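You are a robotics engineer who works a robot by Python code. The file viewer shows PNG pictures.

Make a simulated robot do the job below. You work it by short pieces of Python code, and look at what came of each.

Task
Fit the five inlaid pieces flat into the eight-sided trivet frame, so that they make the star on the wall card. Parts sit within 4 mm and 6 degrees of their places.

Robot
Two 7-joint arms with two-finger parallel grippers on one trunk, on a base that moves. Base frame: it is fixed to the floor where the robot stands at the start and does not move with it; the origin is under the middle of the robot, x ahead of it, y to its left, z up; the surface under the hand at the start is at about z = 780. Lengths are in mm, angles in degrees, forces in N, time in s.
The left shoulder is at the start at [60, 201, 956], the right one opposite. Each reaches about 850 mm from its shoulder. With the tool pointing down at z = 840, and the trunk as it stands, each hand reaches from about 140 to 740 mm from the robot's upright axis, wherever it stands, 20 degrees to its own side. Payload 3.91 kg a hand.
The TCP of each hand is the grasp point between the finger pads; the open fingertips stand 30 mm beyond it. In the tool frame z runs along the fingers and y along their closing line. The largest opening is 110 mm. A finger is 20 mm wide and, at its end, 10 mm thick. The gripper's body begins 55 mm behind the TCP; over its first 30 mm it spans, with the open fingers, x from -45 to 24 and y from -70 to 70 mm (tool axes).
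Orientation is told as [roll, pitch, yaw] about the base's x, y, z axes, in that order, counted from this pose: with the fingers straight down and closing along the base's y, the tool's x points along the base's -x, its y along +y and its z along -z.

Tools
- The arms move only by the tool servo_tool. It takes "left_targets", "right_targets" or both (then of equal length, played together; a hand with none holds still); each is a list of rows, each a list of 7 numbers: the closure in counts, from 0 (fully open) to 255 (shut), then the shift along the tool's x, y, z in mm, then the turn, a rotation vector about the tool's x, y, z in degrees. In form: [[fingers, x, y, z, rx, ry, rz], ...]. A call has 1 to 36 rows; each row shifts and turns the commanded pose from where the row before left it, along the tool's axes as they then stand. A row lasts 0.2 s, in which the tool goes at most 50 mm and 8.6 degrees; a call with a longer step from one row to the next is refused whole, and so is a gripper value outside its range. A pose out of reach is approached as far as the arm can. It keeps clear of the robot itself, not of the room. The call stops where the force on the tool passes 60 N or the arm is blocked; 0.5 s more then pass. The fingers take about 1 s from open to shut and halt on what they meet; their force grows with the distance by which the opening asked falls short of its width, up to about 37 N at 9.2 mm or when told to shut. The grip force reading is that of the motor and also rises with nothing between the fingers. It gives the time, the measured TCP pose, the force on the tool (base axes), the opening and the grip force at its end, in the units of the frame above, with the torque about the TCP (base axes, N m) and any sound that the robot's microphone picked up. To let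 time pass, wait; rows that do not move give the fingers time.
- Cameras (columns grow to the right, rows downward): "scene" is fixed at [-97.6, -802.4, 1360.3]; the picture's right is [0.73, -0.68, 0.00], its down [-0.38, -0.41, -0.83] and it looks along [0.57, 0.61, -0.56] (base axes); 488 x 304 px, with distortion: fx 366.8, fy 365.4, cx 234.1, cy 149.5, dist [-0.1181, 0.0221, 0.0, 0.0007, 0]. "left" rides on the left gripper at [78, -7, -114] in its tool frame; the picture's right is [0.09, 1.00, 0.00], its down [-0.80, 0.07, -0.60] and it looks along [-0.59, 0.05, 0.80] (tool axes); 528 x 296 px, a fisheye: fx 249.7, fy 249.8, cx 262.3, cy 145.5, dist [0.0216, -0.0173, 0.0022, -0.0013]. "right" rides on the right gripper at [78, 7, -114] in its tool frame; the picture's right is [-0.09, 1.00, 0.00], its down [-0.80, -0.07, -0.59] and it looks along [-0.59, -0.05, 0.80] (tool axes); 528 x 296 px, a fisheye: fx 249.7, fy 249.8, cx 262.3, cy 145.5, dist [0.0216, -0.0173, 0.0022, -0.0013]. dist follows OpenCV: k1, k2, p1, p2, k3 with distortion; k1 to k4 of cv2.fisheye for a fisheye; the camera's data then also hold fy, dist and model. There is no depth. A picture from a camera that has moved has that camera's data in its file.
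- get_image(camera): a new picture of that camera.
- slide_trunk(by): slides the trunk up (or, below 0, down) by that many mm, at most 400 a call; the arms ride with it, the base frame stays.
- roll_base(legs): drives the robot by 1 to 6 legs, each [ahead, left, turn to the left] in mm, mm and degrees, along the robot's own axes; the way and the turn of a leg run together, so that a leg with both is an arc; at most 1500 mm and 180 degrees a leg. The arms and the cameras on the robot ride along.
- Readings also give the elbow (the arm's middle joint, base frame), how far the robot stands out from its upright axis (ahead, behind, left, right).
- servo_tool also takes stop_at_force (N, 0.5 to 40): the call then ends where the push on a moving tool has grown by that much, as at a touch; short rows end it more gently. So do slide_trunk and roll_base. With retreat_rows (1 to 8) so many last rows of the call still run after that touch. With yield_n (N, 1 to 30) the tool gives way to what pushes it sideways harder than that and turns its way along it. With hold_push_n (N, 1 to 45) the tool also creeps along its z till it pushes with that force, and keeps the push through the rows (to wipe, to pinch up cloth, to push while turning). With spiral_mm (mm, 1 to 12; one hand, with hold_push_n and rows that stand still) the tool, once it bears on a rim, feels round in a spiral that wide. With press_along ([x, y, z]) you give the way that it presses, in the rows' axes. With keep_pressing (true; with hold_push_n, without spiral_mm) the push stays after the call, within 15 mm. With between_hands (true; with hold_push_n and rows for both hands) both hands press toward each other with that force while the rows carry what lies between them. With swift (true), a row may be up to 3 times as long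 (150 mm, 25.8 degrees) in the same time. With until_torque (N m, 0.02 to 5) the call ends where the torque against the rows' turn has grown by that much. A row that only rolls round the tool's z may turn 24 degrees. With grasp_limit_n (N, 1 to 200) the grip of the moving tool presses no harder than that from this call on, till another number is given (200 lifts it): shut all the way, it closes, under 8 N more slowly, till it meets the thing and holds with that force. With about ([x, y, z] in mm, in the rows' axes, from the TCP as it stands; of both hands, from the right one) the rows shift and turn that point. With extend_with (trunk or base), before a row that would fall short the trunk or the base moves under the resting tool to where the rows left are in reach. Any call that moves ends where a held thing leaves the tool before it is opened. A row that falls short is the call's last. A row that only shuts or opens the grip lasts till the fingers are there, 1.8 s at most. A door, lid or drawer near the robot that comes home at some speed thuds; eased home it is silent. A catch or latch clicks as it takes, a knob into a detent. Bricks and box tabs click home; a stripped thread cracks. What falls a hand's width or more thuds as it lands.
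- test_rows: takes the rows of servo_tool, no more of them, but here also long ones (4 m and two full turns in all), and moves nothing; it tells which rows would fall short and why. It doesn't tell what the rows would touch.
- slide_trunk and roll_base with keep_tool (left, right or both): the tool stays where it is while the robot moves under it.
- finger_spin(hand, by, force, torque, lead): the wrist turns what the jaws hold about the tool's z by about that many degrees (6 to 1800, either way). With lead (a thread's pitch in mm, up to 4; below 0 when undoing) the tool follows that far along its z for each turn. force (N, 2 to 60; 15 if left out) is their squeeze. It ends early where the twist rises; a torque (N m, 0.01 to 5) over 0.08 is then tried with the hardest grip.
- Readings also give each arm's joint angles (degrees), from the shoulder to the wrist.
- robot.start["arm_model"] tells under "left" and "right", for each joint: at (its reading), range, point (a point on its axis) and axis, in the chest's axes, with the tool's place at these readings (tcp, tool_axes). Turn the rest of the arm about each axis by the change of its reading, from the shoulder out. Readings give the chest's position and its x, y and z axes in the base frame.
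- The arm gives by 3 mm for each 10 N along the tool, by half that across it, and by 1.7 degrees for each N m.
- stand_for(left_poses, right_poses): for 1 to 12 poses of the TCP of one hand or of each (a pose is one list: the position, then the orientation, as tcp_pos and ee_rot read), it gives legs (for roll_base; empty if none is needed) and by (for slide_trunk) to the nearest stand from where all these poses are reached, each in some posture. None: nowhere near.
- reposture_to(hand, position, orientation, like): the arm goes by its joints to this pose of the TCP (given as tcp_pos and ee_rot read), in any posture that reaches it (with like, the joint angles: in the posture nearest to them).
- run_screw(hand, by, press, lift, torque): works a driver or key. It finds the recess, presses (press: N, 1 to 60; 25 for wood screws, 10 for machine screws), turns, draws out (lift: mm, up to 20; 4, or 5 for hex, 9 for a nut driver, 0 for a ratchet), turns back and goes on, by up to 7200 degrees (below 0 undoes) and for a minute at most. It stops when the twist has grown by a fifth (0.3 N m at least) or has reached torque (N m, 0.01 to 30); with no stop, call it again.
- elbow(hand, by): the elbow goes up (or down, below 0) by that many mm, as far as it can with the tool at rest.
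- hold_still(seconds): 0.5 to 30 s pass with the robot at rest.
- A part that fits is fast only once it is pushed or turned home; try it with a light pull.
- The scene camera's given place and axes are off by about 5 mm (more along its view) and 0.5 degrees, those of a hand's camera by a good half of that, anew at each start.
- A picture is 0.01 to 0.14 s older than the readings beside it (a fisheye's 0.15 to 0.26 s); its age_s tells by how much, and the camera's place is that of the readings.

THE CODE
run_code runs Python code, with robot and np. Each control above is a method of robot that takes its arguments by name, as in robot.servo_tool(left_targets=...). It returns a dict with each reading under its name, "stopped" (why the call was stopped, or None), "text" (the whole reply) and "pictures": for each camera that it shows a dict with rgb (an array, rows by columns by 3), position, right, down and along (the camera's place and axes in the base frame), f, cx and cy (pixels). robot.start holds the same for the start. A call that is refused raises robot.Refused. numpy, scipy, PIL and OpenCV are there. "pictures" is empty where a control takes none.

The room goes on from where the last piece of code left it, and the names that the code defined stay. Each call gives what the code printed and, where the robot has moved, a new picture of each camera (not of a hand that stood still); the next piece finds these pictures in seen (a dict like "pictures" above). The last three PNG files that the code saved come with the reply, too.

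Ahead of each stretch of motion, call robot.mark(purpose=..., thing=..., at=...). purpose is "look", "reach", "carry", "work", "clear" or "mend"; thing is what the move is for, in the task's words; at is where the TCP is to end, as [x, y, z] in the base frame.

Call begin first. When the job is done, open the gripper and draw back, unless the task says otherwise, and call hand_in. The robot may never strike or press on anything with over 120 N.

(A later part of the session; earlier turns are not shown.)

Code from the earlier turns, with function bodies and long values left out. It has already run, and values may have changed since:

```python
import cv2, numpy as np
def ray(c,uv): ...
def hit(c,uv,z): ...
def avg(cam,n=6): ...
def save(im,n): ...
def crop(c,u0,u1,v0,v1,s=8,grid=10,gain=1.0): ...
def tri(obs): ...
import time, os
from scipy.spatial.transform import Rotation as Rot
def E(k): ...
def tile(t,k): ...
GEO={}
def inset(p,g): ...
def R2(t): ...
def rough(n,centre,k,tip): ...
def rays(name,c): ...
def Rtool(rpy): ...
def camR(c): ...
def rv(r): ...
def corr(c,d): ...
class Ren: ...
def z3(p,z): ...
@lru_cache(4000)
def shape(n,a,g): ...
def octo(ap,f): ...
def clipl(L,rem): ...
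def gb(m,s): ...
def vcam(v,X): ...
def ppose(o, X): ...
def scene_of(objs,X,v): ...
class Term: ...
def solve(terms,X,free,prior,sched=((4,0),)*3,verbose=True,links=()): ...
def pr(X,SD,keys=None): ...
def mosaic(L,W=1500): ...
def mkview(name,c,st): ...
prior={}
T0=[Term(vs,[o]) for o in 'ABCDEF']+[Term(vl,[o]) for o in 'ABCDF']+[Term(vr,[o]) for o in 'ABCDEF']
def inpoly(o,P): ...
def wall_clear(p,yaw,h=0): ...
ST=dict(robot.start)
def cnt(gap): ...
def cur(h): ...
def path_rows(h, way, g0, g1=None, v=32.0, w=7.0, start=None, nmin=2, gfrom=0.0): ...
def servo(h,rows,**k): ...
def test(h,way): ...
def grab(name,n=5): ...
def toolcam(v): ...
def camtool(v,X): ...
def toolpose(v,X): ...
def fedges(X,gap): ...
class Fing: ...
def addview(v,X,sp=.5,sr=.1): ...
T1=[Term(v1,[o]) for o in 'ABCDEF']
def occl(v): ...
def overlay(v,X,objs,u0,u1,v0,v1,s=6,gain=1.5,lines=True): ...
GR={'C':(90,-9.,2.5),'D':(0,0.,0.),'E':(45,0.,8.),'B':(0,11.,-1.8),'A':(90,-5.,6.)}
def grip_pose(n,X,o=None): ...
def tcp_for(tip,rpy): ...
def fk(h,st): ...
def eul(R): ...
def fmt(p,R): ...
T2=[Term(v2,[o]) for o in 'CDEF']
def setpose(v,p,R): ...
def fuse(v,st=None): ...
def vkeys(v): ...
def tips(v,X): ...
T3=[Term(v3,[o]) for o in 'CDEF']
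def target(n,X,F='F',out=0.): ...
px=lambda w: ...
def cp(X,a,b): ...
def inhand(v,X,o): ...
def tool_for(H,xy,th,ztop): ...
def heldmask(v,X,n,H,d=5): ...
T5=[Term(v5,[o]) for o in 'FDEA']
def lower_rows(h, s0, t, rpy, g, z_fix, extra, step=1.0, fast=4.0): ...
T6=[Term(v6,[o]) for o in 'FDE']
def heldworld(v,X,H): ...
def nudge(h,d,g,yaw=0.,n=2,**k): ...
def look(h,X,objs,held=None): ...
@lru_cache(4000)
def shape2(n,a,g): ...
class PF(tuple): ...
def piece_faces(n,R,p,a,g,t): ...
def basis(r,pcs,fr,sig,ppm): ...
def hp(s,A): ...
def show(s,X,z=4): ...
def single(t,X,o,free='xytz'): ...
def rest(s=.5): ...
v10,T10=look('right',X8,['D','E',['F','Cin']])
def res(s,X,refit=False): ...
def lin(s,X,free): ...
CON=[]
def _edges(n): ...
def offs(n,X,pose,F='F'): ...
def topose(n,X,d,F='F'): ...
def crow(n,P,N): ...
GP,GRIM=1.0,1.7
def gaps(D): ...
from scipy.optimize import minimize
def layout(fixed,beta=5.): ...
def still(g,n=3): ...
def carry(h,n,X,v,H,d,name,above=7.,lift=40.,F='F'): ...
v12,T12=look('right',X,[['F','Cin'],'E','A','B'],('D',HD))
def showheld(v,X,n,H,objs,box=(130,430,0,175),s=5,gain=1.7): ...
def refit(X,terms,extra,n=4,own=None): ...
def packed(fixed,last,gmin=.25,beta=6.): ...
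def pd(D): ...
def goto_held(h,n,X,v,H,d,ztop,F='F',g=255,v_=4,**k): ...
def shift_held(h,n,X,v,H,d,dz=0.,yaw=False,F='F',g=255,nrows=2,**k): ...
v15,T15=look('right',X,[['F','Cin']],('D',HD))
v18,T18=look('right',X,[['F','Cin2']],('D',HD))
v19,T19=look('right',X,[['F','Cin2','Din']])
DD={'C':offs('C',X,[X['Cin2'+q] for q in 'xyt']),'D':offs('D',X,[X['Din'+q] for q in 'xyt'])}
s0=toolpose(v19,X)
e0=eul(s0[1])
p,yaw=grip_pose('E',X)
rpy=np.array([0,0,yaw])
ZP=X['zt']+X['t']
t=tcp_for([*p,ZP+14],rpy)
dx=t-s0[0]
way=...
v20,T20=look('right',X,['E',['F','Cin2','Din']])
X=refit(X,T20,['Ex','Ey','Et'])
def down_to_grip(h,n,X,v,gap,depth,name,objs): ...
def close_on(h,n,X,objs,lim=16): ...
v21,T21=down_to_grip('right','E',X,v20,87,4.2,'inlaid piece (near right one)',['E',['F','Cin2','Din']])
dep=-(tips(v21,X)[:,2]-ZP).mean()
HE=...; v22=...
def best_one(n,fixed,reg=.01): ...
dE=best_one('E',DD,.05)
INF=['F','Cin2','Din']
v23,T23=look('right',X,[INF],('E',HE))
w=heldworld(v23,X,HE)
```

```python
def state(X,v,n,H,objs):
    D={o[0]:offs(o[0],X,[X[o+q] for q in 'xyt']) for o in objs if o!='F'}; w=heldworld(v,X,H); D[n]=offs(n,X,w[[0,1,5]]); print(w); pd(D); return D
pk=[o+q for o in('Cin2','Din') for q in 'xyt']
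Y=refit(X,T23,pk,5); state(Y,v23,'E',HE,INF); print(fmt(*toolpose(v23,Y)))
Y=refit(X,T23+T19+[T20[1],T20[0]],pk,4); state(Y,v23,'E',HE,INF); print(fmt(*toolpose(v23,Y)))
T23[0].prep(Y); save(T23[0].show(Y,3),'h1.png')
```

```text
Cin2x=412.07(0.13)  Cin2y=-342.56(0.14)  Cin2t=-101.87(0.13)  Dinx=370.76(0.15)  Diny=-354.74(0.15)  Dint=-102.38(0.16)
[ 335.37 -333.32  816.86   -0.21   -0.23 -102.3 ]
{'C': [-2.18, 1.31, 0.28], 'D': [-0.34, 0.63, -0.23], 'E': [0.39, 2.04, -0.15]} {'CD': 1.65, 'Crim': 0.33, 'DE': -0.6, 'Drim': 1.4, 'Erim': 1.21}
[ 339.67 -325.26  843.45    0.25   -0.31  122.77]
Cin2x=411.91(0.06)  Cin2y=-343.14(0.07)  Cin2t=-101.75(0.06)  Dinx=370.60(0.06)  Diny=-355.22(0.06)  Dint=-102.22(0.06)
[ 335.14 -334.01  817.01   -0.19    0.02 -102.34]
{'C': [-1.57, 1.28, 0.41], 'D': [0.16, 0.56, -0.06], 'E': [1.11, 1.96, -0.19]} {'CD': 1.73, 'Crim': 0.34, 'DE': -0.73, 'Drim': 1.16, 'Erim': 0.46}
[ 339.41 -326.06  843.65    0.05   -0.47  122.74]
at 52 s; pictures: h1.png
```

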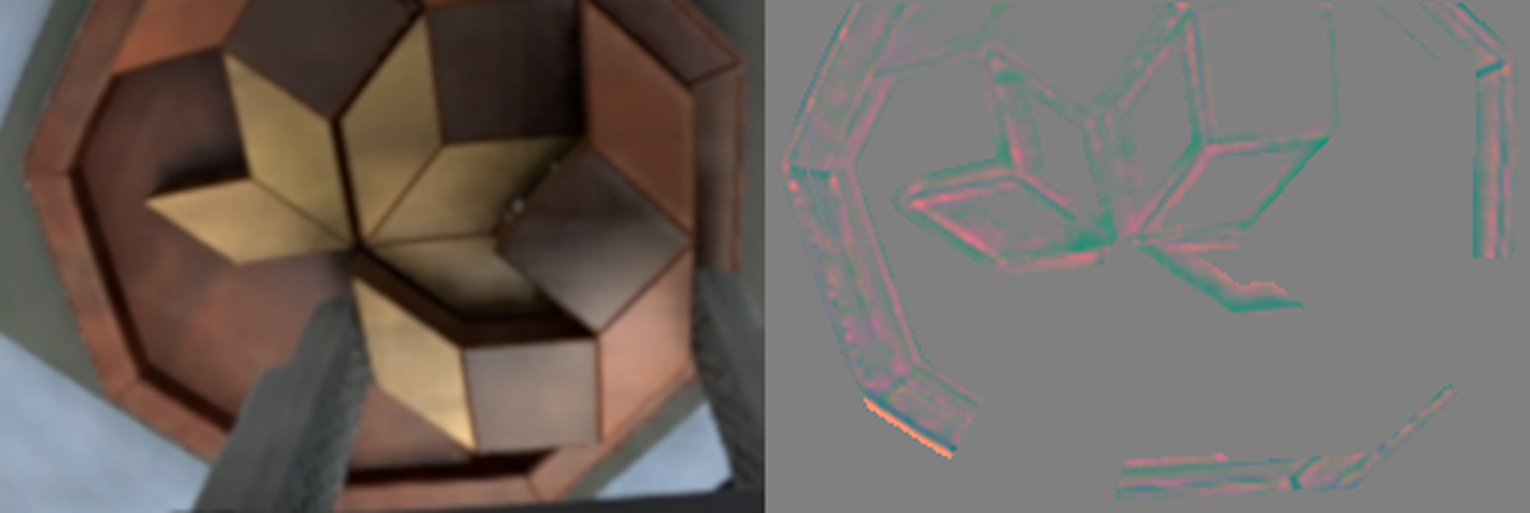

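```python
def ppose(o,X):
    z=X[o+'z'] if o+'z' in X else (X['zin'] if 'in' in o else X['zt']+X['t'])
    return Rot.from_euler('xyz',[X.get(o+'rx',0),X.get(o+'ry',0),X[o+'t']],degrees=True).as_matrix(),np.array([X[o+'x'],X[o+'y'],z])
def keys(s,X):
    K=[f"{s.v['name']}{i}" for i in range(6)]+[f"v{s.v['id']}_{i}" for i in range(6)]+['sig'+s.v['name']]
    for o in s.objs:
        K+=[o+q for q in('x','y','t','z','rx','ry')]
        K+=['ai','ao','zr','zf','zm'] if o[0]=='F' else ['a','g','t','gb'+s.v['name'],'zin' if 'in' in o else 'zt']
    return [k for k in dict.fromkeys(K) if k in X]
Term.keys=keys
Y['zin']=Y['zf']+Y['t']; X['zin']=Y['zin']
TB=[T0[-1],T1[5],T2[3],T3[3],T5[0],T6[0],T10[2],T12[0],T15[0],T18[0],T19[0],T20[1],T23[0],T2[0],T3[0],T10[0],T20[0],T5[1],T5[2],T6[1],T6[2],T1[2],T1[3],T1[4],T0[-2],T0[-3],T0[-4]]
lk=[]
t0=time.time()
Y2=refit(Y,TB,pk+['Cinx','Ciny','Cint','zin','zr','zf','zm','ai','ao','Fx','Fy','Ft','zt']+[n+q for n in 'CDE' for q in 'xyt']+[f'right{i}' for i in(3,4,5)],4); print(time.time()-t0)
HE2=HE; state(Y2,v23,'E',HE,INF)
for T_ in(T23,T19): Z=refit(Y2,T_,pk,3); state(Z,v23,'E',HE,INF)
```

```text
Cin2x=411.67(0.30)  Cin2y=-343.45(0.33)  Cin2t=-101.98(0.16)  Dinx=370.30(0.30)  Diny=-355.34(0.31)  Dint=-102.45(0.16)  Cinx=409.31(0.30)  Ciny=-343.52(0.33)  Cint=-102.22(0.16)  zin=801.25(0.30)  zr=796.96(0.30)  zf=788.21(0.32)  zm=781.96(0.44)  ai=73.71(0.05)  ao=84.99(0.06)  Fx=377.60(0.32)  Fy=-319.65(0.32)  Ft=-12.34(0.15)  zt=779.38(0.31)  Cx=527.20(0.32)  Cy=-352.33(0.54)  Ct=-122.19(0.16)  Dx=429.14(0.51)  Dy=-506.31(0.36)  Dt=-382.89(0.16)  Ex=311.54(0.48)  Ey=-489.92(0.33)  Et=-225.87(0.16)  right3=-0.05(0.07)  right4=-0.05(0.11)  right5=-0.07(0.13)
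230.94822812080383
[ 334.83 -334.06  816.93   -0.17    0.07 -102.47]
{'C': [-1.39, 1.24, 0.36], 'D': [0.29, 0.5, -0.11], 'E': [1.3, 1.83, -0.13]} {'CD': 1.74, 'Crim': 0.39, 'DE': -0.7, 'Drim': 1.1, 'Erim': 0.31}
Cin2x=411.99(0.12)  Cin2y=-342.94(0.13)  Cin2t=-102.04(0.13)  Dinx=370.64(0.15)  Diny=-355.00(0.14)  Dint=-102.46(0.15)
[ 335.21 -333.66  817.15   -0.34   -0.27 -102.31]
{'C': [-1.96, 1.44, 0.3], 'D': [-0.12, 0.76, -0.12], 'E': [0.82, 2.11, 0.03]} {'CD': 1.68, 'Crim': 0.19, 'DE': -0.68, 'Drim': 1.2, 'Erim': 0.88}
Cin2x=411.43(0.11)  Cin2y=-343.56(0.14)  Cin2t=-101.96(0.11)  Dinx=370.12(0.12)  Diny=-355.41(0.09)  Dint=-102.38(0.10)
[ 334.83 -334.06  816.93   -0.17    0.07 -102.47]
{'C': [-1.24, 1.03, 0.37], 'D': [0.4, 0.33, -0.04], 'E': [1.3, 1.83, -0.13]} {'CD': 1.72, 'Crim': 0.59, 'DE': -0.74, 'Drim': 1.17, 'Erim': 0.31}
at 52 s; pictures: none, as the robot has not moved
```

```python
X=Y2; XC=X; X['zfl']=X['zin']-X['t']
DD={o[0]:offs(o[0],X,[X[o+q] for q in 'xyt']) for o in INF[1:]}; dE=best_one('E',DD,.05); pd(dict(DD,E=dE))
robot.mark(purpose='carry',thing='inlaid piece (near right one)',at=[337.5,-324,839.5])
w=heldworld(v23,X,HE)
w0,dd=shift_held('right','E',X,v23,HE,dE,dz=X['zin']+X['t']+1.8-w[2],nrows=3)
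v24,T24=look('right',X,[INF],('E',HE)); D=state(X,v24,'E',HE,INF); print('moved',(heldworld(v24,X,HE)-w0).round(2))
```

```text
{'C': [-1.39, 1.24, 0.36], 'D': [0.29, 0.5, -0.11], 'E': [0.25, -0.15, 0.12]} {'CD': 1.74, 'Crim': 0.39, 'DE': 0.97, 'Drim': 1.1, 'Erim': 1.38}
shift [-1.71  1.44 -3.68] 0.0
6 rows {'stopped': None, 'clock': 53.5, 'right_tcp_pos': [335.9, -324.1, 839.7], 'right_ee_rot': [0.1, -0.4, 122.7], 'right_force': [-1.5, 1.1, -0.6], 'right_wrist_torque': [0.0, 0.02, -0.01], 'right_finger_gap': 70.7, 'right_grip_force': 14.3, 'right_joint angles': [22.5, 9.3, 5.9, 122.2, -28.1, 46.3, -120.1], 'chest position': [1.7, -0.8, 956.1]}
  > right joints allow a turn about the tool's z of: [300.0, -50.0]
dq [ 0.2  0.  -0.2  0.6 -0.3 -0.7  0.2]
cam in tool [  79.2     7.94 -113.44] spread [0. 0. 0.] [-36.51  -0.09  94.93]
tool [ 336.98 -325.7   840.82   -0.04   -0.49  122.59] read [ 335.7  -324.46  840.18    0.02   -0.37  122.7 ] sc [np.float64(2.5)]
[ 332.73 -333.6   814.18   -0.14    0.1  -102.49]
{'C': [-1.39, 1.24, 0.36], 'D': [0.29, 0.5, -0.11], 'E': [1.3, -0.32, -0.15]} {'CD': 1.74, 'Crim': 0.39, 'DE': -0.12, 'Drim': 1.1, 'Erim': 0.3}
moved [-2.1   0.46 -2.75  0.03  0.03 -0.02]
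at 54 s; pictures: scene
```

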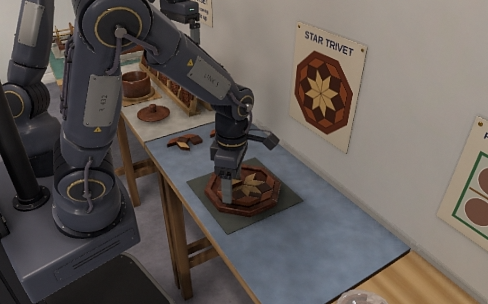

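```python
w0,dd=shift_held('right','E',X,v24,HE,dE,dz=-1.2,nrows=2)
v25,T25=look('right',X,[INF],('E',HE)); D=state(X,v25,'E',HE,INF); print('moved',(heldworld(v25,X,HE)-w0).round(2))
save(showheld(v25,X,'E',HE,INF,(110,350,0,175),6),'g.png')
```

```text
shift [ 0.39  0.98 -1.2 ] 0.0
5 rows {'stopped': None, 'clock': 54.6, 'right_tcp_pos': [337.4, -320.8, 839.0], 'right_ee_rot': [0.2, -0.4, 122.7], 'right_force': [0.1, -0.1, 0.2], 'right_wrist_torque': [-0.02, 0.0, -0.04], 'right_finger_gap': 70.7, 'right_grip_force': 13.7, 'right_joint angles': [22.2, 9.7, 6.0, 122.4, -28.4, 46.0, -119.5], 'chest position': [1.7, -0.8, 956.1]}
  > right joints allow a turn about the tool's z of: [300.0, -50.0]
dq [-0.3  0.4  0.1  0.2 -0.3 -0.3  0.6]
cam in tool [  79.53    9.3  -112.83] spread [0. 0. 0.] [-36.41  -0.18  95.04]
tool [ 337.63 -323.74  839.03    0.02   -0.42  122.64] read [ 336.65 -321.7   838.77    0.08   -0.36  122.72] sc [np.float64(2.6)]
[ 333.38 -331.69  812.4    -0.13    0.01 -102.44]
{'C': [-1.39, 1.24, 0.36], 'D': [0.29, 0.5, -0.11], 'E': [-0.71, -0.1, -0.1]} {'CD': 1.74, 'Crim': 0.39, 'DE': 0.08, 'Drim': 1.1, 'Erim': 1.59}
moved [ 0.65  1.91 -1.78  0.01 -0.09  0.05]
at 55 s; pictures: scene, g.png
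```

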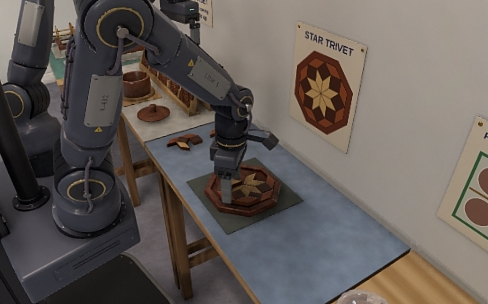

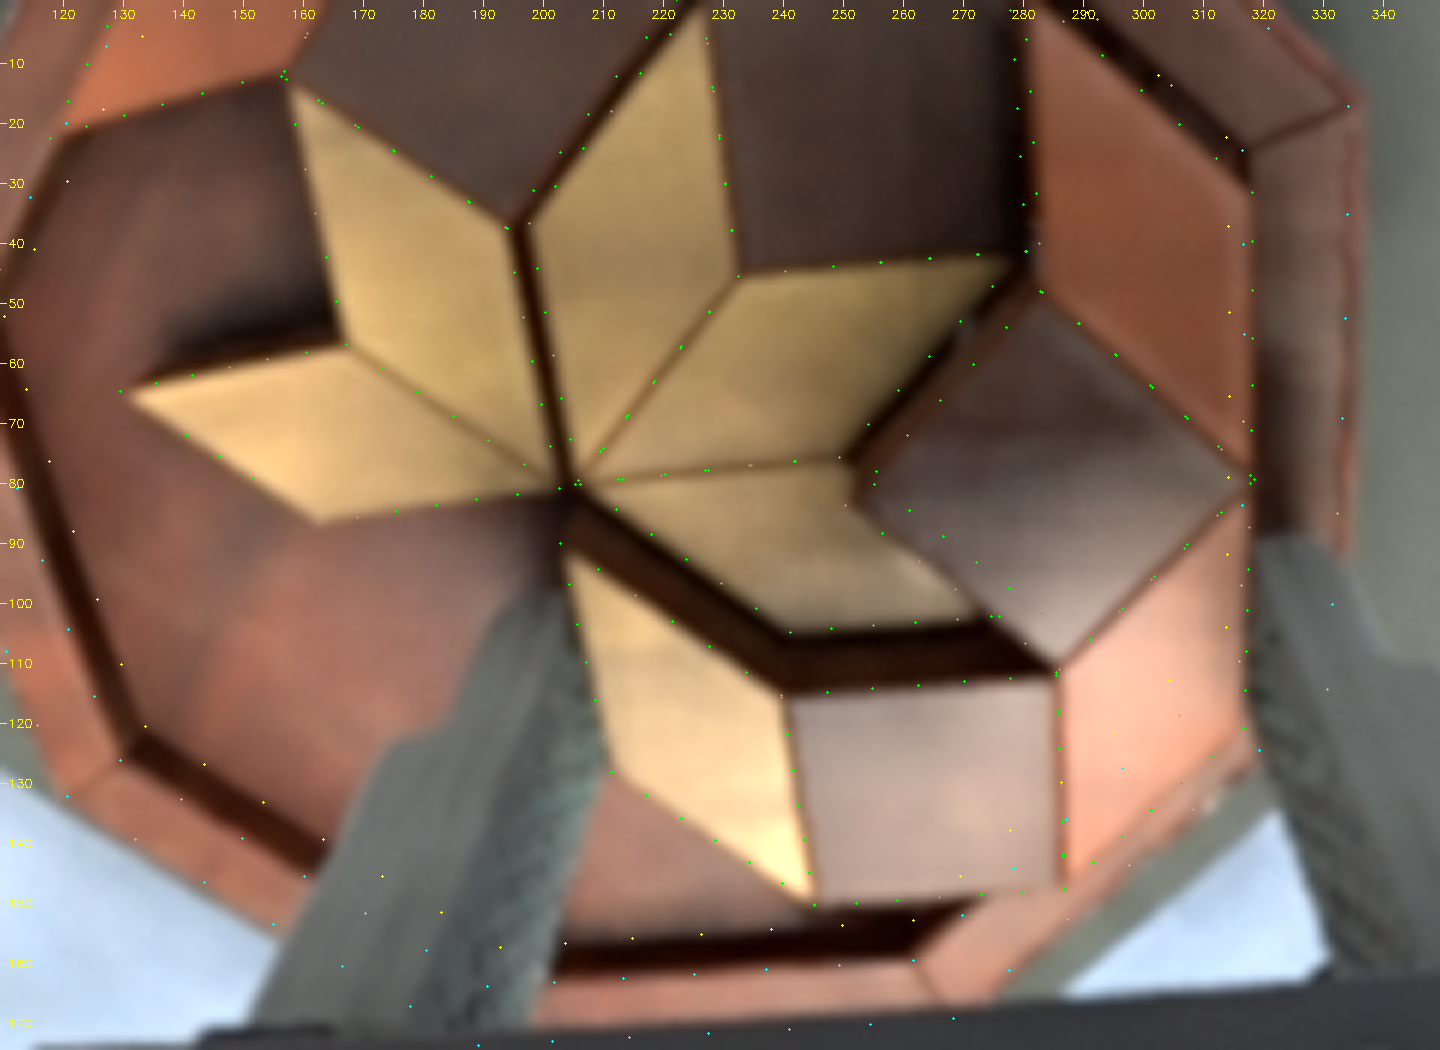

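```python
def step(h,n,X,v,H,objs,dd,nrows=2,**k):
    w0=heldworld(v,X,H); R=toolpose(v,X)[1]; dd=np.array(dd,float); q0=np.array(ST[h+'_joint angles'])
    r=servo(h,[[255,*(R.T@dd/nrows),0,0,0]]*nrows+still(255,3),**k)
    v,T=look(h,X,[objs],(n,H)); D=state(X,v,n,H,objs); print('asked',dd,'moved',(heldworld(v,X,H)-w0).round(2),'dq',(np.array(ST[h+'_joint angles'])-q0).round(1),'tips z',tips(v,X)[:,2].round(1)); return v,T,D
v26,T26,D=step('right','E',X,v25,HE,INF,[-.2,-.8,0])
```

```text
5 rows {'stopped': None, 'clock': 55.7, 'right_tcp_pos': [337.5, -324.3, 838.9], 'right_ee_rot': [0.1, -0.4, 122.7], 'right_force': [0.0, -0.1, -0.4], 'right_wrist_torque': [0.01, 0.01, 0.0], 'right_finger_gap': 70.7, 'right_grip_force': 14.3, 'right_joint angles': [22.5, 9.7, 5.9, 122.2, -28.3, 46.0, -119.9], 'chest position': [1.7, -0.8, 956.1]}
  > right joints allow a turn about the tool's z of: [300.0, -50.0]
cam in tool [  77.94    7.13 -113.73] spread [0. 0. 0.] [-36.49   0.01  95.  ]
tool [ 337.57 -325.46  839.21    0.02   -0.43  122.6 ] read [ 336.96 -323.97  839.07    0.06   -0.38  122.7 ] sc [np.float64(2.5)]
[ 333.31 -333.4   812.57   -0.13    0.02 -102.47]
{'C': [-1.39, 1.24, 0.36], 'D': [0.29, 0.5, -0.11], 'E': [0.98, 0.2, -0.13]} {'CD': 1.74, 'Crim': 0.39, 'DE': 0.22, 'Drim': 1.1, 'Erim': 0.63}
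asked [-0.2 -0.8  0. ] moved [-0.07 -1.71  0.17  0.    0.01 -0.03] dq [ 0.3  0.  -0.1 -0.2  0.1  0.  -0.4] tips z [809.1 809.3 809.1 809.3]
at 56 s; pictures: scene
```

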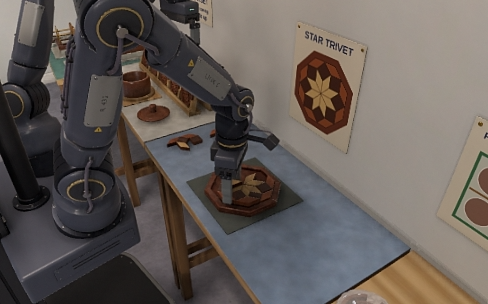

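```python
R=toolpose(v26,X)[1]; w0=heldworld(v26,X,HE)
rows=[[255,*(R.T@np.array(d)),0,0,0] for d in([-.1,1.2,0],[-.1,1.2,0],[0,0,0],[0,-.85,0],[0,-.85,0])]
r=servo('right',rows+still(255,3))
v27,T27=look('right',X,[INF],('E',HE)); D=state(X,v27,'E',HE,INF); print('moved',(heldworld(v27,X,HE)-w0).round(2))
```

```text
8 rows {'stopped': None, 'clock': 57.4, 'right_tcp_pos': [336.2, -323.6, 837.7], 'right_ee_rot': [0.1, -0.4, 122.7], 'right_force': [0.3, 0.5, -0.1], 'right_wrist_torque': [-0.02, -0.02, 0.02], 'right_finger_gap': 70.7, 'right_grip_force': 14.5, 'right_joint angles': [22.3, 9.6, 5.9, 122.3, -28.3, 46.1, -119.7], 'chest position': [1.7, -0.8, 956.1]}
  > right joints allow a turn about the tool's z of: [300.0, -50.0]
cam in tool [  79.07    6.31 -113.04] spread [0. 0. 0.] [-36.46  -0.01  95.04]
tool [ 337.23 -324.74  839.47   -0.09   -0.48  122.76] read [ 336.45 -323.34  838.19    0.07   -0.37  122.68] sc [np.float64(2.7)]
[ 333.02 -332.65  812.82   -0.09    0.13 -102.32]
{'C': [-1.39, 1.24, 0.36], 'D': [0.29, 0.5, -0.11], 'E': [0.31, -0.24, 0.02]} {'CD': 1.74, 'Crim': 0.39, 'DE': 0.93, 'Drim': 1.1, 'Erim': 1.31}
moved [-0.29  0.75  0.25  0.04  0.11  0.15]
at 57 s; pictures: scene
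```

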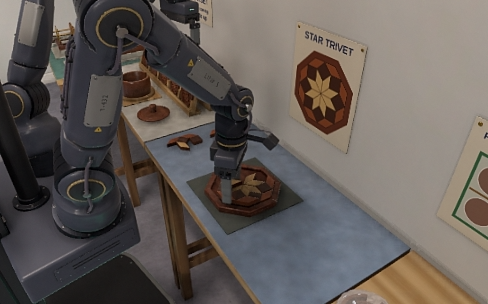

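```python
robot.mark(purpose='carry',thing='inlaid piece (near right one)',at=[337,-324,827.5])
R=toolpose(v27,X)[1]; w0=heldworld(v27,X,HE)
rows=[[255,*(R.T@[0,0,-d]),0,0,0] for d in(1,1,1,1.5,2,2,1.3,1,.8,.7)]
r=servo('right',rows+still(255,3),stop_at_force=3.5)
v28,T28=look('right',X,[INF],('E',HE)); D=state(X,v28,'E',HE,INF); print('moved',(heldworld(v28,X,HE)-w0).round(2),tips(v28,X)[:,2].round(1))
save(showheld(v28,X,'E',HE,INF,(100,360,0,175),6),'g.png')
```

```text
13 rows {'stopped': "stopped in row 8 (right hand): the force on the tool changed by as much as was asked; the commanded pose now lies on the row's line, as far along as the tool got", 'clock': 59.6, 'right_tcp_pos': [335.7, -322.9, 830.1], 'right_ee_rot': [0.2, -0.4, 122.7], 'right_force': [0.1, -1.0, -0.3], 'right_wrist_torque': [-0.02, 0.0, -0.03], 'right_finger_gap': 70.7, 'right_grip_force': 14.9, 'right_joint angles': [22.6, 10.8, 5.5, 122.7, -29.2, 44.4, -119.2], 'chest position': [1.7, -0.8, 956.0]}
  > right joints allow a turn about the tool's z of: [360.0, -60.0]
  > stopped in row 8 (right hand): the force on the tool changed by as much as was asked; the commanded pose now lies on the row's line, as far along as the tool got
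cam in tool [  79.78    6.13 -113.84] spread [0. 0. 0.] [-36.42  -0.13  95.07]
tool [ 337.73 -325.48  830.68   -0.05   -0.58  122.82] read [ 336.46 -323.35  830.5     0.08   -0.33  122.67] sc [np.float64(2.5)]
[ 333.49 -333.36  804.03   -0.19    0.18 -102.26]
{'C': [-1.39, 1.24, 0.36], 'D': [0.29, 0.5, -0.11], 'E': [0.9, 0.37, 0.08]} {'CD': 1.74, 'Crim': 0.39, 'DE': 0.35, 'Drim': 1.1, 'Erim': 0.82}
moved [ 0.47 -0.71 -8.79 -0.1   0.05  0.06] [800.6 800.8 800.5 800.7]
at 60 s; pictures: scene, right, g.png
```

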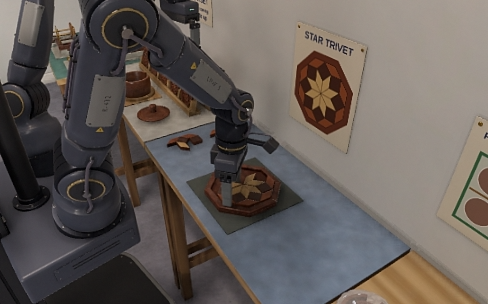

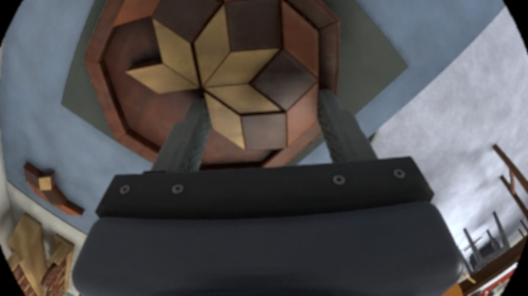

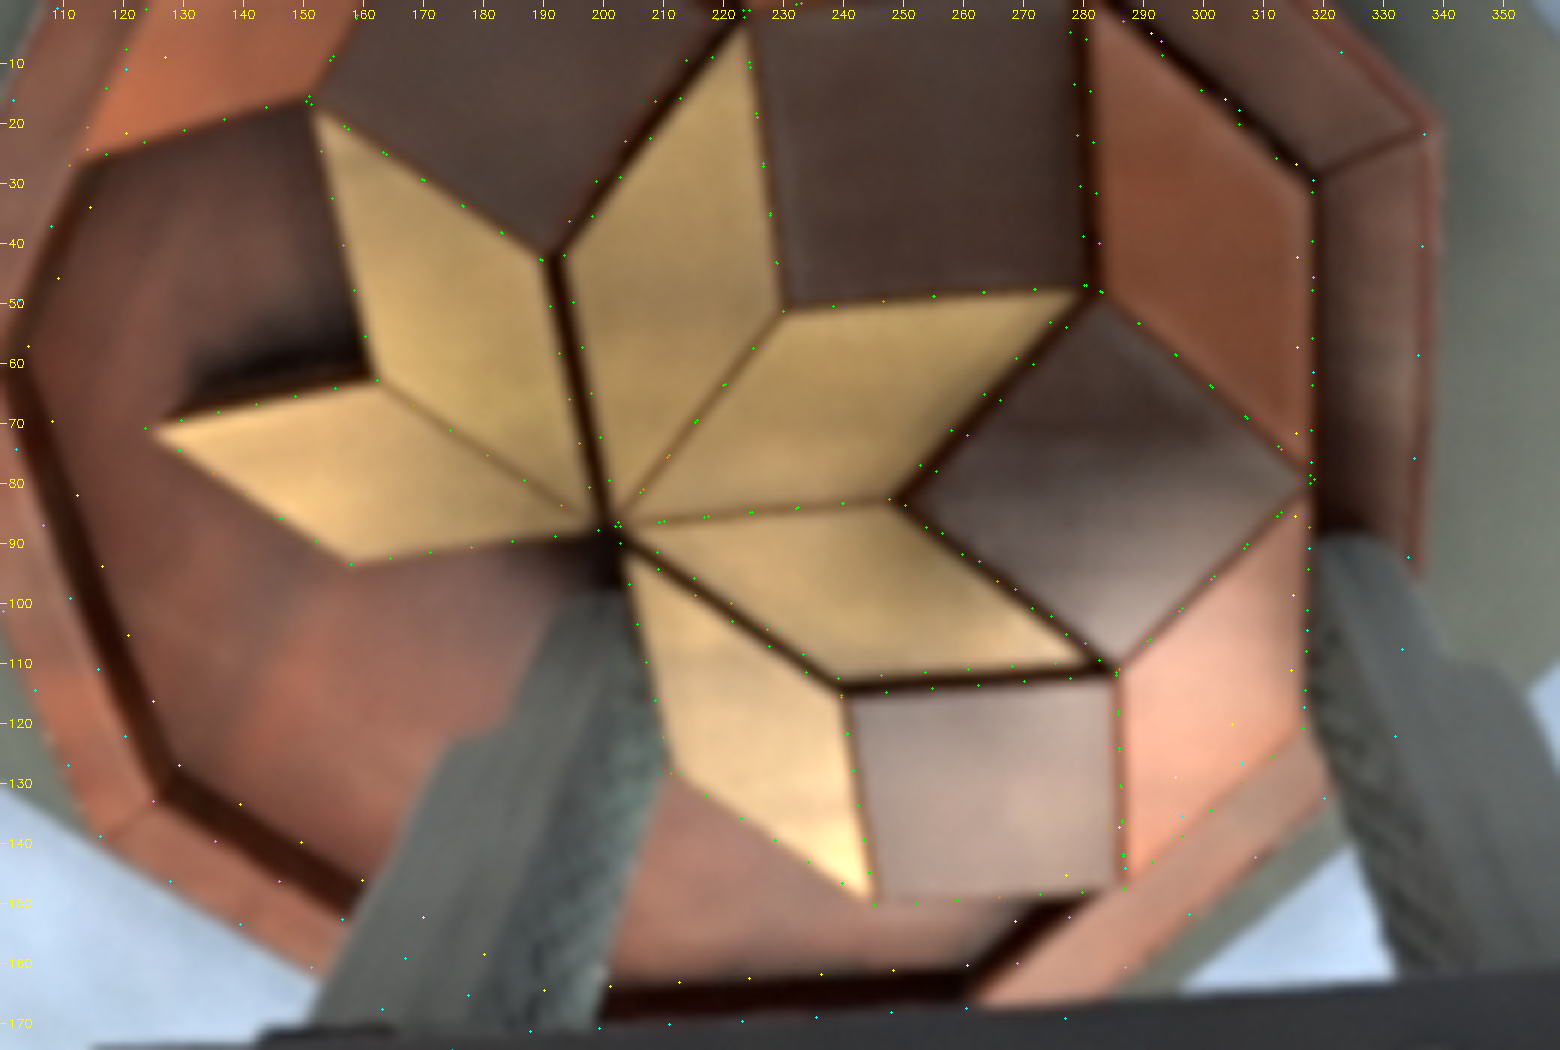

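```python
R=toolpose(v28,X)[1]; w0=heldworld(v28,X,HE)
r=servo('right',[[255,*(R.T@[0,0,-.8]),0,0,0]]*4+still(255,3),stop_at_force=5)
v29,T29=look('right',X,[INF],('E',HE)); D=state(X,v29,'E',HE,INF); print('moved',(heldworld(v29,X,HE)-w0).round(2),tips(v29,X)[:,2].round(1))
save(showheld(v29,X,'E',HE,INF,(100,360,0,175),6),'g.png')
```

```text
7 rows {'stopped': "stopped in row 4 (right hand): the force on the tool changed by as much as was asked; the commanded pose now lies on the row's line, as far along as the tool got", 'clock': 60.9, 'right_tcp_pos': [335.8, -323.0, 830.0], 'right_ee_rot': [0.3, -0.4, 122.7], 'right_force': [0.5, -0.1, 0.3], 'right_wrist_torque': [0.01, 0.0, 0.02], 'right_finger_gap': 70.7, 'right_grip_force': 15.0, 'right_joint angles': [22.5, 10.9, 5.5, 122.7, -29.3, 44.6, -119.1], 'chest position': [1.7, -0.8, 956.0]}
  > right joints allow a turn about the tool's z of: [360.0, -60.0]
  > stopped in row 4 (right hand): the force on the tool changed by as much as was asked; the commanded pose now lies on the row's line, as far along as the tool got
cam in tool [  79.75    6.19 -113.83] spread [0. 0. 0.] [-36.44  -0.09  95.1 ]
tool [ 337.49 -325.63  830.6     0.08   -0.6   122.78] read [ 336.29 -323.29  830.32    0.24   -0.37  122.69] sc [np.float64(2.3)]
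[ 333.19 -333.54  803.96   -0.3     0.1  -102.3 ]
{'C': [-1.39, 1.24, 0.36], 'D': [0.29, 0.5, -0.11], 'E': [1.14, 0.11, 0.04]} {'CD': 1.74, 'Crim': 0.39, 'DE': 0.1, 'Drim': 1.1, 'Erim': 0.57}
moved [-0.3  -0.18 -0.07 -0.11 -0.08 -0.04] [800.4 800.7 800.6 800.8]
at 61 s; pictures: scene, g.png
```

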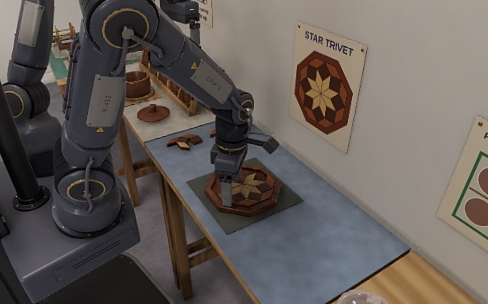

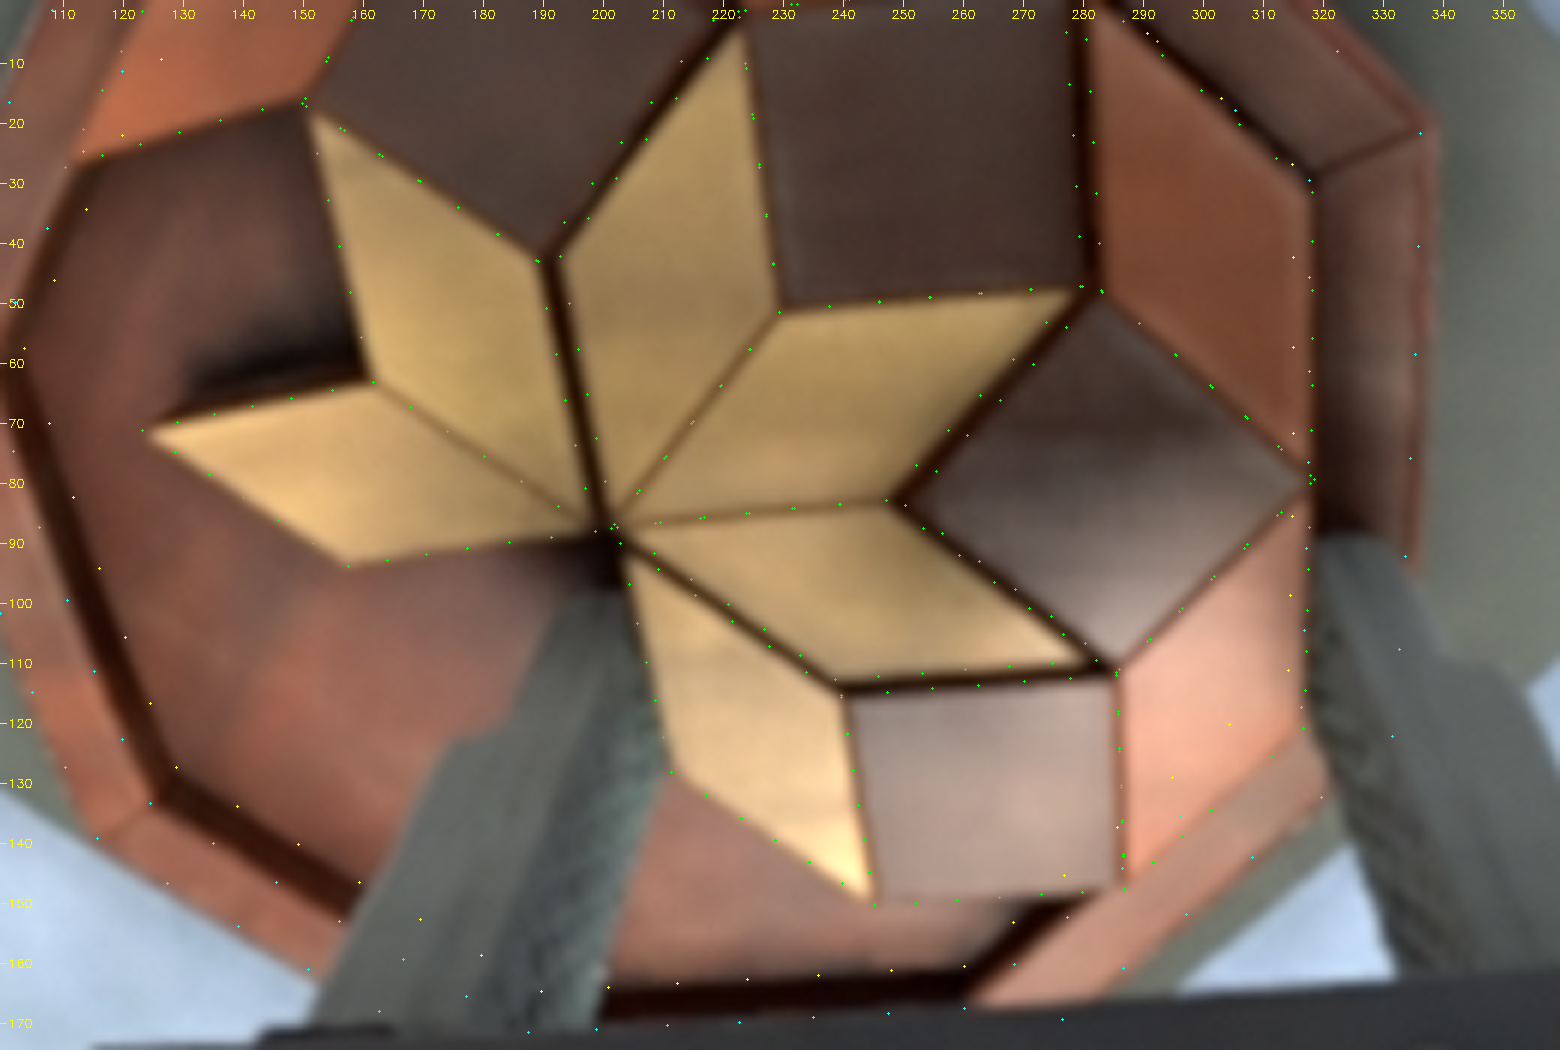

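```python
robot.mark(purpose='clear',thing='inlaid piece (near right one)',at=[336,-323,830])
w=heldworld(v29,X,HE)
r=servo('right',still(cnt(77),5))
X.update(Einx=w[0],Einy=w[1],Eint=w[5]); cp(X,'Din','Din2'); INF=['F','Cin2','Din2','Ein']
v30,T30=look('right',X,[INF]); X=refit(X,T30,[o+q for o in INF[1:] for q in 'xyt'],5)
Y=dict(X,Einz=X['zin'],Einrx=0.,Einry=0.); Y=refit(Y,T30,['Ein'+q for q in('x','y','t','z','rx','ry')],4); print('seated top',X['zin'],tips(v30,X)[:,2])
DD={o[0]:offs(o[0],X,[X[o+q] for q in 'xyt']) for o in INF[1:]}; pd(DD)
save(overlay(v30,X,INF,100,360,0,175,6,1.7,False),'g.png')
```

```text
5 rows {'stopped': None, 'clock': 62.4, 'right_tcp_pos': [335.3, -322.6, 830.1], 'right_ee_rot': [0.4, -0.6, 122.9], 'right_force': [-0.1, -0.1, 0.1], 'right_wrist_torque': [-0.02, 0.02, 0.0], 'right_finger_gap': 77.2, 'right_grip_force': 0.0, 'right_joint angles': [22.5, 11.0, 5.5, 122.6, -29.1, 44.8, -119.2], 'chest position': [1.7, -0.8, 956.1]}
  > right joints allow a turn about the tool's z of: [360.0, -60.0]
cam in tool [  80.27    7.63 -113.2 ] spread [0. 0. 0.] [-36.55  -0.12  95.21]
tool [ 336.86 -325.4   829.91   -0.05   -0.77  122.97] read [ 335.62 -323.21  830.22    0.33   -0.62  122.77] sc [np.float64(2.9)]
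Cin2x=411.91(0.09)  Cin2y=-342.71(0.12)  Cin2t=-102.10(0.12)  Din2x=370.59(0.11)  Din2y=-354.30(0.12)  Din2t=-102.97(0.10)  Einx=333.24(0.08)  Einy=-332.13(0.14)  Eint=-102.46(0.10)
Einx=333.24(0.06)  Einy=-332.16(0.07)  Eint=-102.48(0.07)  Einz=801.33(0.15)  Einrx=0.24(0.18)  Einry=-0.17(0.20)
seated top 801.2530717265995 [799.69272265 799.93948529 800.45973513 800.70649778]
{'C': [-2.17, 1.31, 0.24], 'D': [-0.79, 0.56, -0.63], 'E': [-0.25, -0.13, -0.12]} {'CD': 1.62, 'Crim': 0.34, 'DE': 0.11, 'Drim': 1.59, 'Erim': 1.55}
at 62 s; pictures: scene, right, g.png
```

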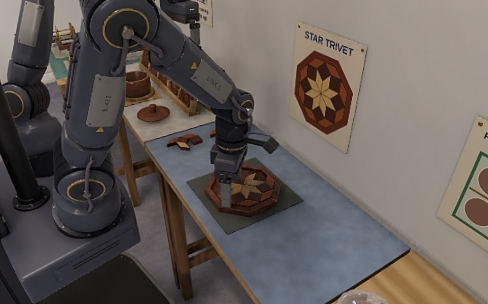

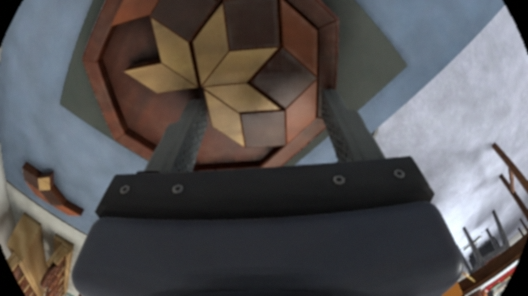

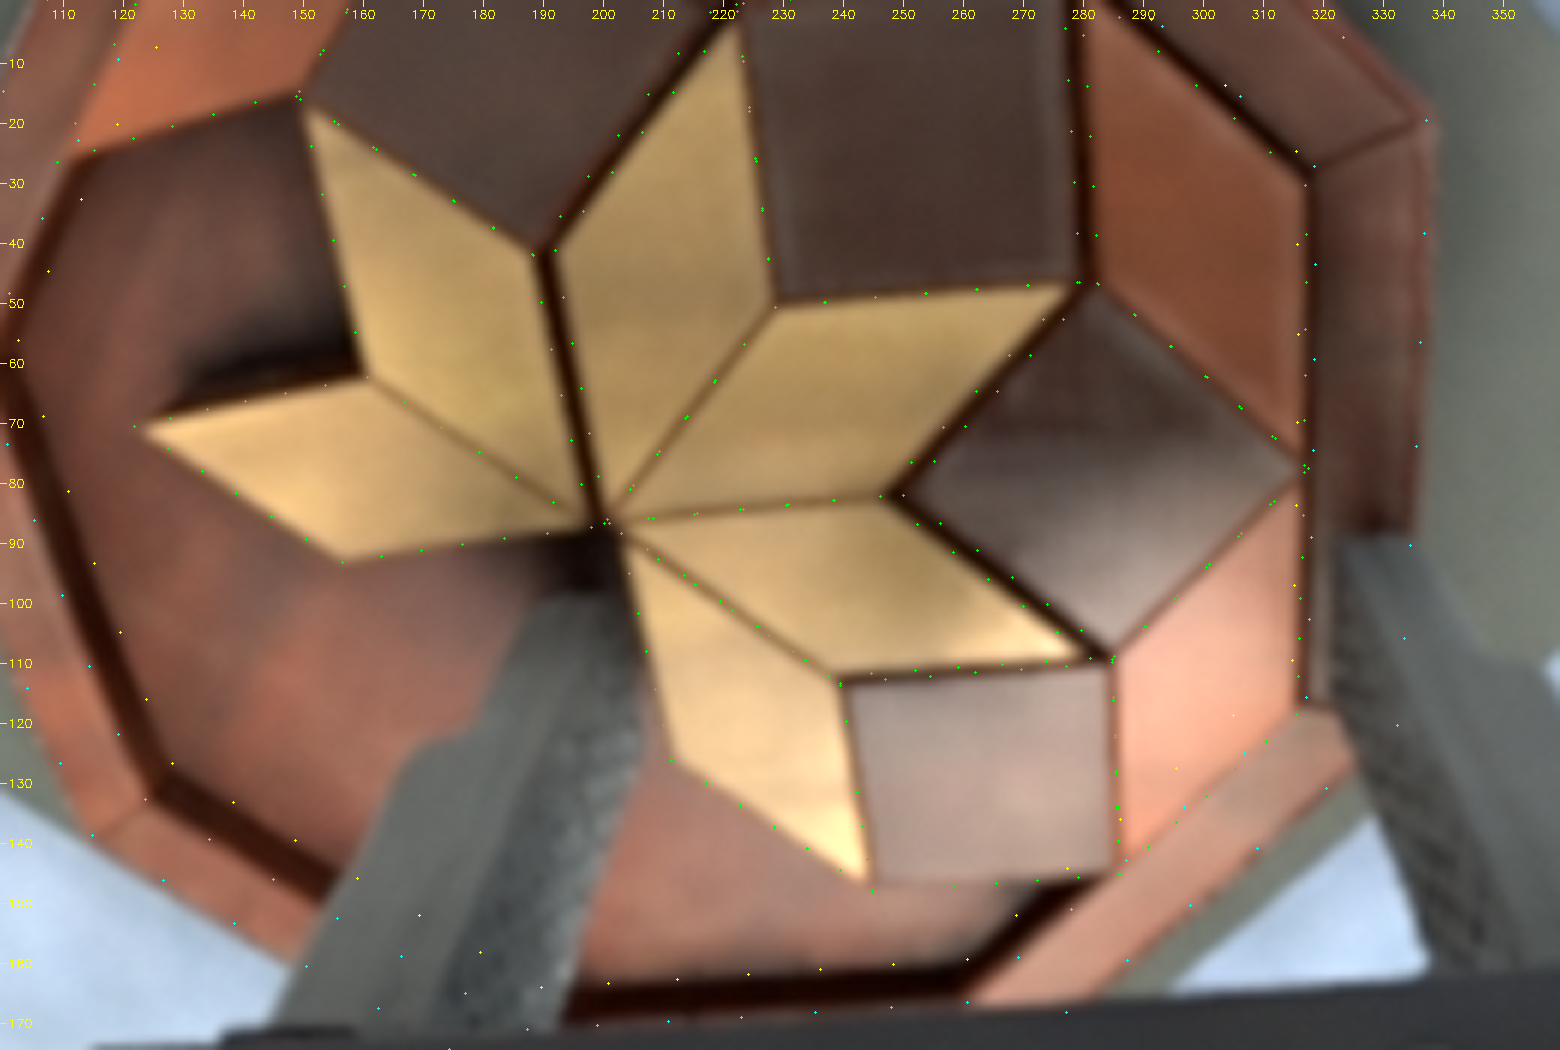

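```python
XC=X; GR['B']=(0,11.,-1.8)
s0=toolpose(v30,X); e0=eul(s0[1]); p,yaw=grip_pose('B',X); yaw+=180; rpy=np.array([0,0,yaw]); ZP=X['zt']+X['t']; t=tcp_for([*p,ZP+16],rpy); print(t,rpy)
dx=t-s0[0]
way=[(s0[0]+[0,0,16],e0),(np.r_[(s0[0]+dx*.15)[:2],862],e0+(rpy-e0)*.2),(np.r_[(s0[0]+dx*.93)[:2],860],e0+(rpy-e0)*.93),(t+[0,0,10],rpy),(t,rpy)]
RR=path_rows('right',way,cnt(77),cnt(87),v=26,start=s0,gfrom=.2)+still(cnt(87),3)
LL=path_rows('left',[((400,220,1080),(0,0,0))],0,v=32); LL+=still(0,len(RR)-len(LL)); print(len(RR),len(LL))
print(robot.test_rows(left_targets=LL,right_targets=RR)['text'])
```

```text
[412.27350654 -55.64667536 835.58485036] [  0.          0.        123.3020415]
18 18
every row is in reach
at 62 s; pictures: scene
```

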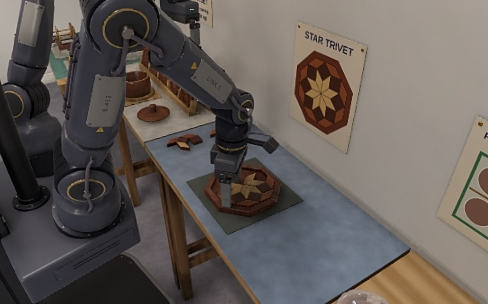

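```python
robot.mark(purpose='reach',thing='inlaid piece (near left one)',at=t.tolist())
r=servo('right',RR,left_targets=LL); print(r['left_tcp_pos'])
v31,T31=look('right',X,['B','A']); X=refit(X,T31,[n+q for n in 'AB' for q in 'xyt']); print(tips(v31,X)[:,2]-ZP,fmt(*toolpose(v31,X)))
save(overlay(v31,X,['A','B','F'],60,420,0,175,4,1.5,False),'g.png')
```

```text
18 rows {'stopped': None, 'clock': 66.9, 'right_tcp_pos': [412.4, -55.3, 836.0], 'right_ee_rot': [0.0, 0.4, 123.1], 'right_force': [0.7, -0.5, 0.3], 'right_wrist_torque': [0.02, -0.01, 0.02], 'right_finger_gap': 87.2, 'right_grip_force': 0.0, 'right_joint angles': [-13.0, 36.6, 16.3, 106.5, -35.4, 53.4, -70.9], 'chest position': [1.9, 0.6, 954.9]}
  > left joints allow a turn about the tool's z of: [190.0, -160.0]
  > right joints allow a turn about the tool's z of: [320.0, -120.0]
[400.5, 224.3, 1082.3]
cam in tool [  79.54    6.1  -112.35] spread [0. 0. 0.] [-36.61  -0.13  95.01]
tool [415.14 -55.64 835.19  -0.11   0.02 122.99] read [412.85 -54.96 835.09  -0.08   0.34 123.12] sc [np.float64(3.2), 2.0]
Ax=534.26(1.04)  Ay=-87.31(1.05)  At=-142.92(0.26)  Bx=405.03(1.02)  By=-45.00(1.00)  Bt=-57.02(0.21)
[16.37703225 16.27928449 16.43123928 16.33349152] [412.6  -54.99 835.94   0.03   0.28 123.12]
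at 67 s; pictures: scene, right, left, g.png
```

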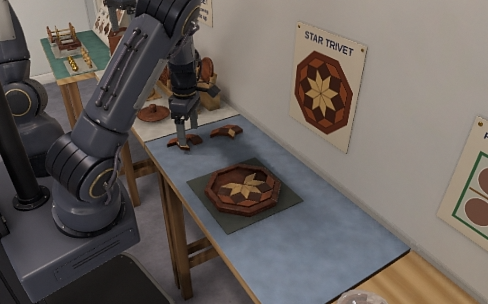

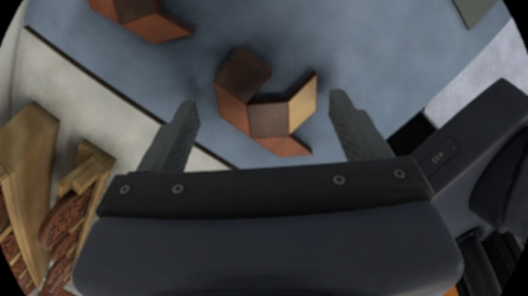

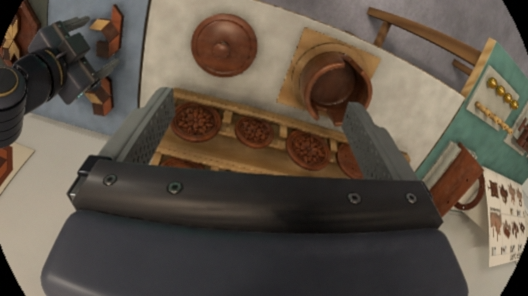

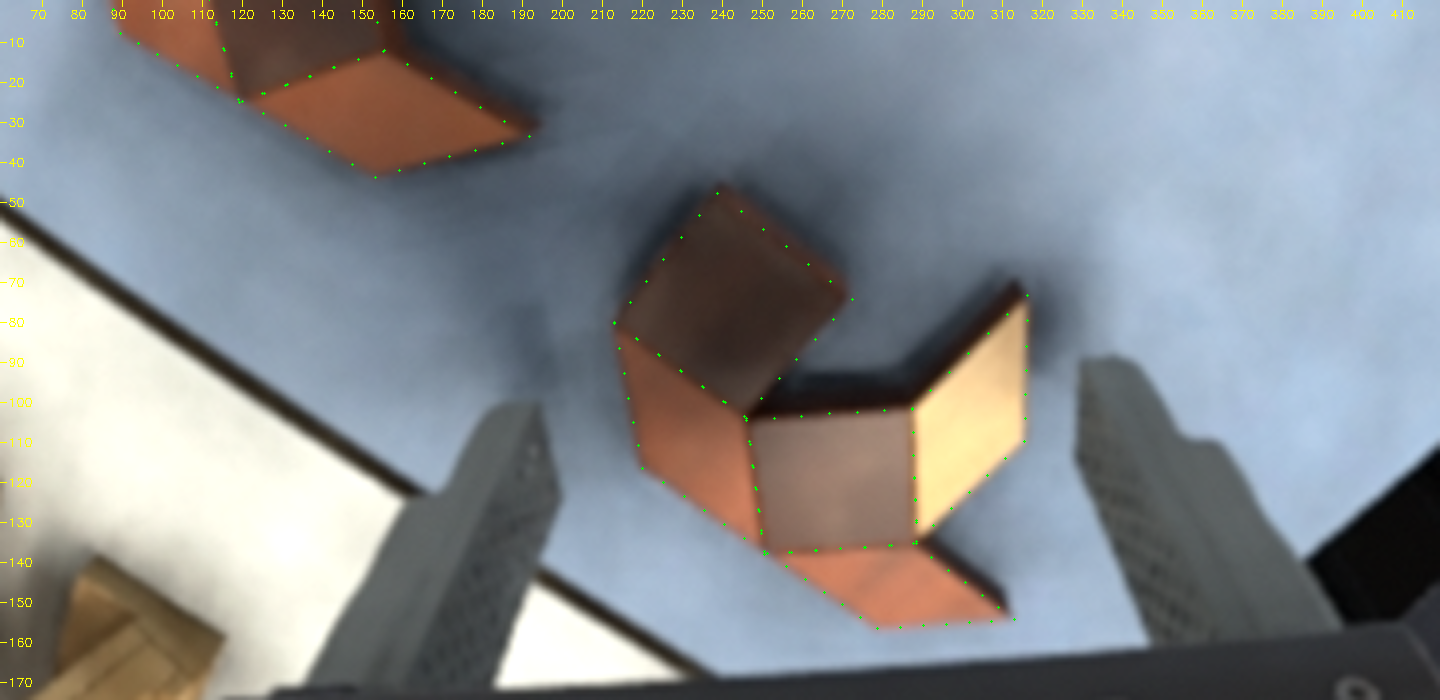

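```python
GR['B']=(0,2.5,-1.8)
c_,th_=target('B',X); ph,s,y=GR['B']
for sg in(-1,1):
    Q=(np.array([[-10,0],[10,0],[10,13],[-10,13]])*[1,sg]+[s,y+sg*71.4/2])@R2(ph).T+GEO['B']['com']*30
    t_=np.linspace(0,1,30)[:,None,None]; Qd=(Q*(1-t_)+np.roll(Q,-1,0)*t_).reshape(-1,2)
    print(sg,{n:round(min(-cv2.pointPolygonTest(np.float32(GEO[n]['out']*30),tuple(map(float,q)),True) for q in Qd),1) for n in 'CDE'})
v32,T32=down_to_grip('right','B',X,v31,87,4.0,'inlaid piece (near left one)',['B','A'])
dep=-(tips(v32,X)[:,2]-ZP).mean()
if 3.0<dep<5.0:
    v33,T33,HB=close_on('right','B',X,['A']); save(overlay(v33,X,['Bg'],150,400,0,175,5,1.5,False),'g.png')
```

```text
-1 {'C': 10.7, 'D': 15.7, 'E': 2.3}
1 {'C': 15.7, 'D': 62.7, 'E': 73.6}
[404.8835822  -48.07563044 815.58485036] [  0.          0.        122.9774161] [ -7.72   6.92 -20.35]
8 rows {'stopped': None, 'clock': 68.5, 'right_tcp_pos': [404.7, -47.5, 814.7], 'right_ee_rot': [0.0, 0.4, 123.1], 'right_force': [-0.5, 0.2, 0.5], 'right_wrist_torque': [-0.01, 0.01, 0.0], 'right_finger_gap': 87.2, 'right_grip_force': 0.0, 'right_joint angles': [-14.3, 38.8, 15.2, 108.5, -37.2, 49.8, -67.7], 'chest position': [2.0, 0.7, 954.9]}
  > right joints allow a turn about the tool's z of: [320.0, -120.0]
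cam in tool [  79.5     7.62 -113.05] spread [0. 0. 0.] [-36.56   0.04  95.1 ]
tool [403.9  -47.69 815.01  -0.01   0.37 123.05] read [404.29 -47.54 814.32  -0.03   0.34 123.07] sc [np.float64(3.1), 2.0]
tips [-4.50146188 -4.63109537 -4.52657734 -4.65621083] in hand [-1.80347953 -2.40929728 25.41000004]
2 rows {'stopped': None, 'clock': 70.3, 'right_tcp_pos': [403.7, -48.3, 815.0], 'right_ee_rot': [-0.1, 0.3, 123.1], 'right_force': [1.5, -0.3, 2.4], 'right_wrist_torque': [0.02, 0.01, -0.02], 'right_finger_gap': 70.6, 'right_grip_force': 13.7, 'right_joint angles': [-14.2, 38.6, 15.2, 108.6, -37.2, 49.7, -67.8], 'chest position': [2.0, 0.6, 954.9]}
  > right joints allow a turn about the tool's z of: [320.0, -120.0]
cam in tool [  77.6     6.56 -112.21] spread [0. 0. 0.] [-36.58  -0.07  95.01]
[-2.01131517 -1.77348592 25.99667158] [179.81927629  -0.20160699  -0.04128454] tips [-3.83942835 -3.9097565  -4.09386265 -4.1641908 ] [403.52 -47.78 815.58  -0.18   0.2  123.07]
at 70 s; pictures: scene, right, g.png
```

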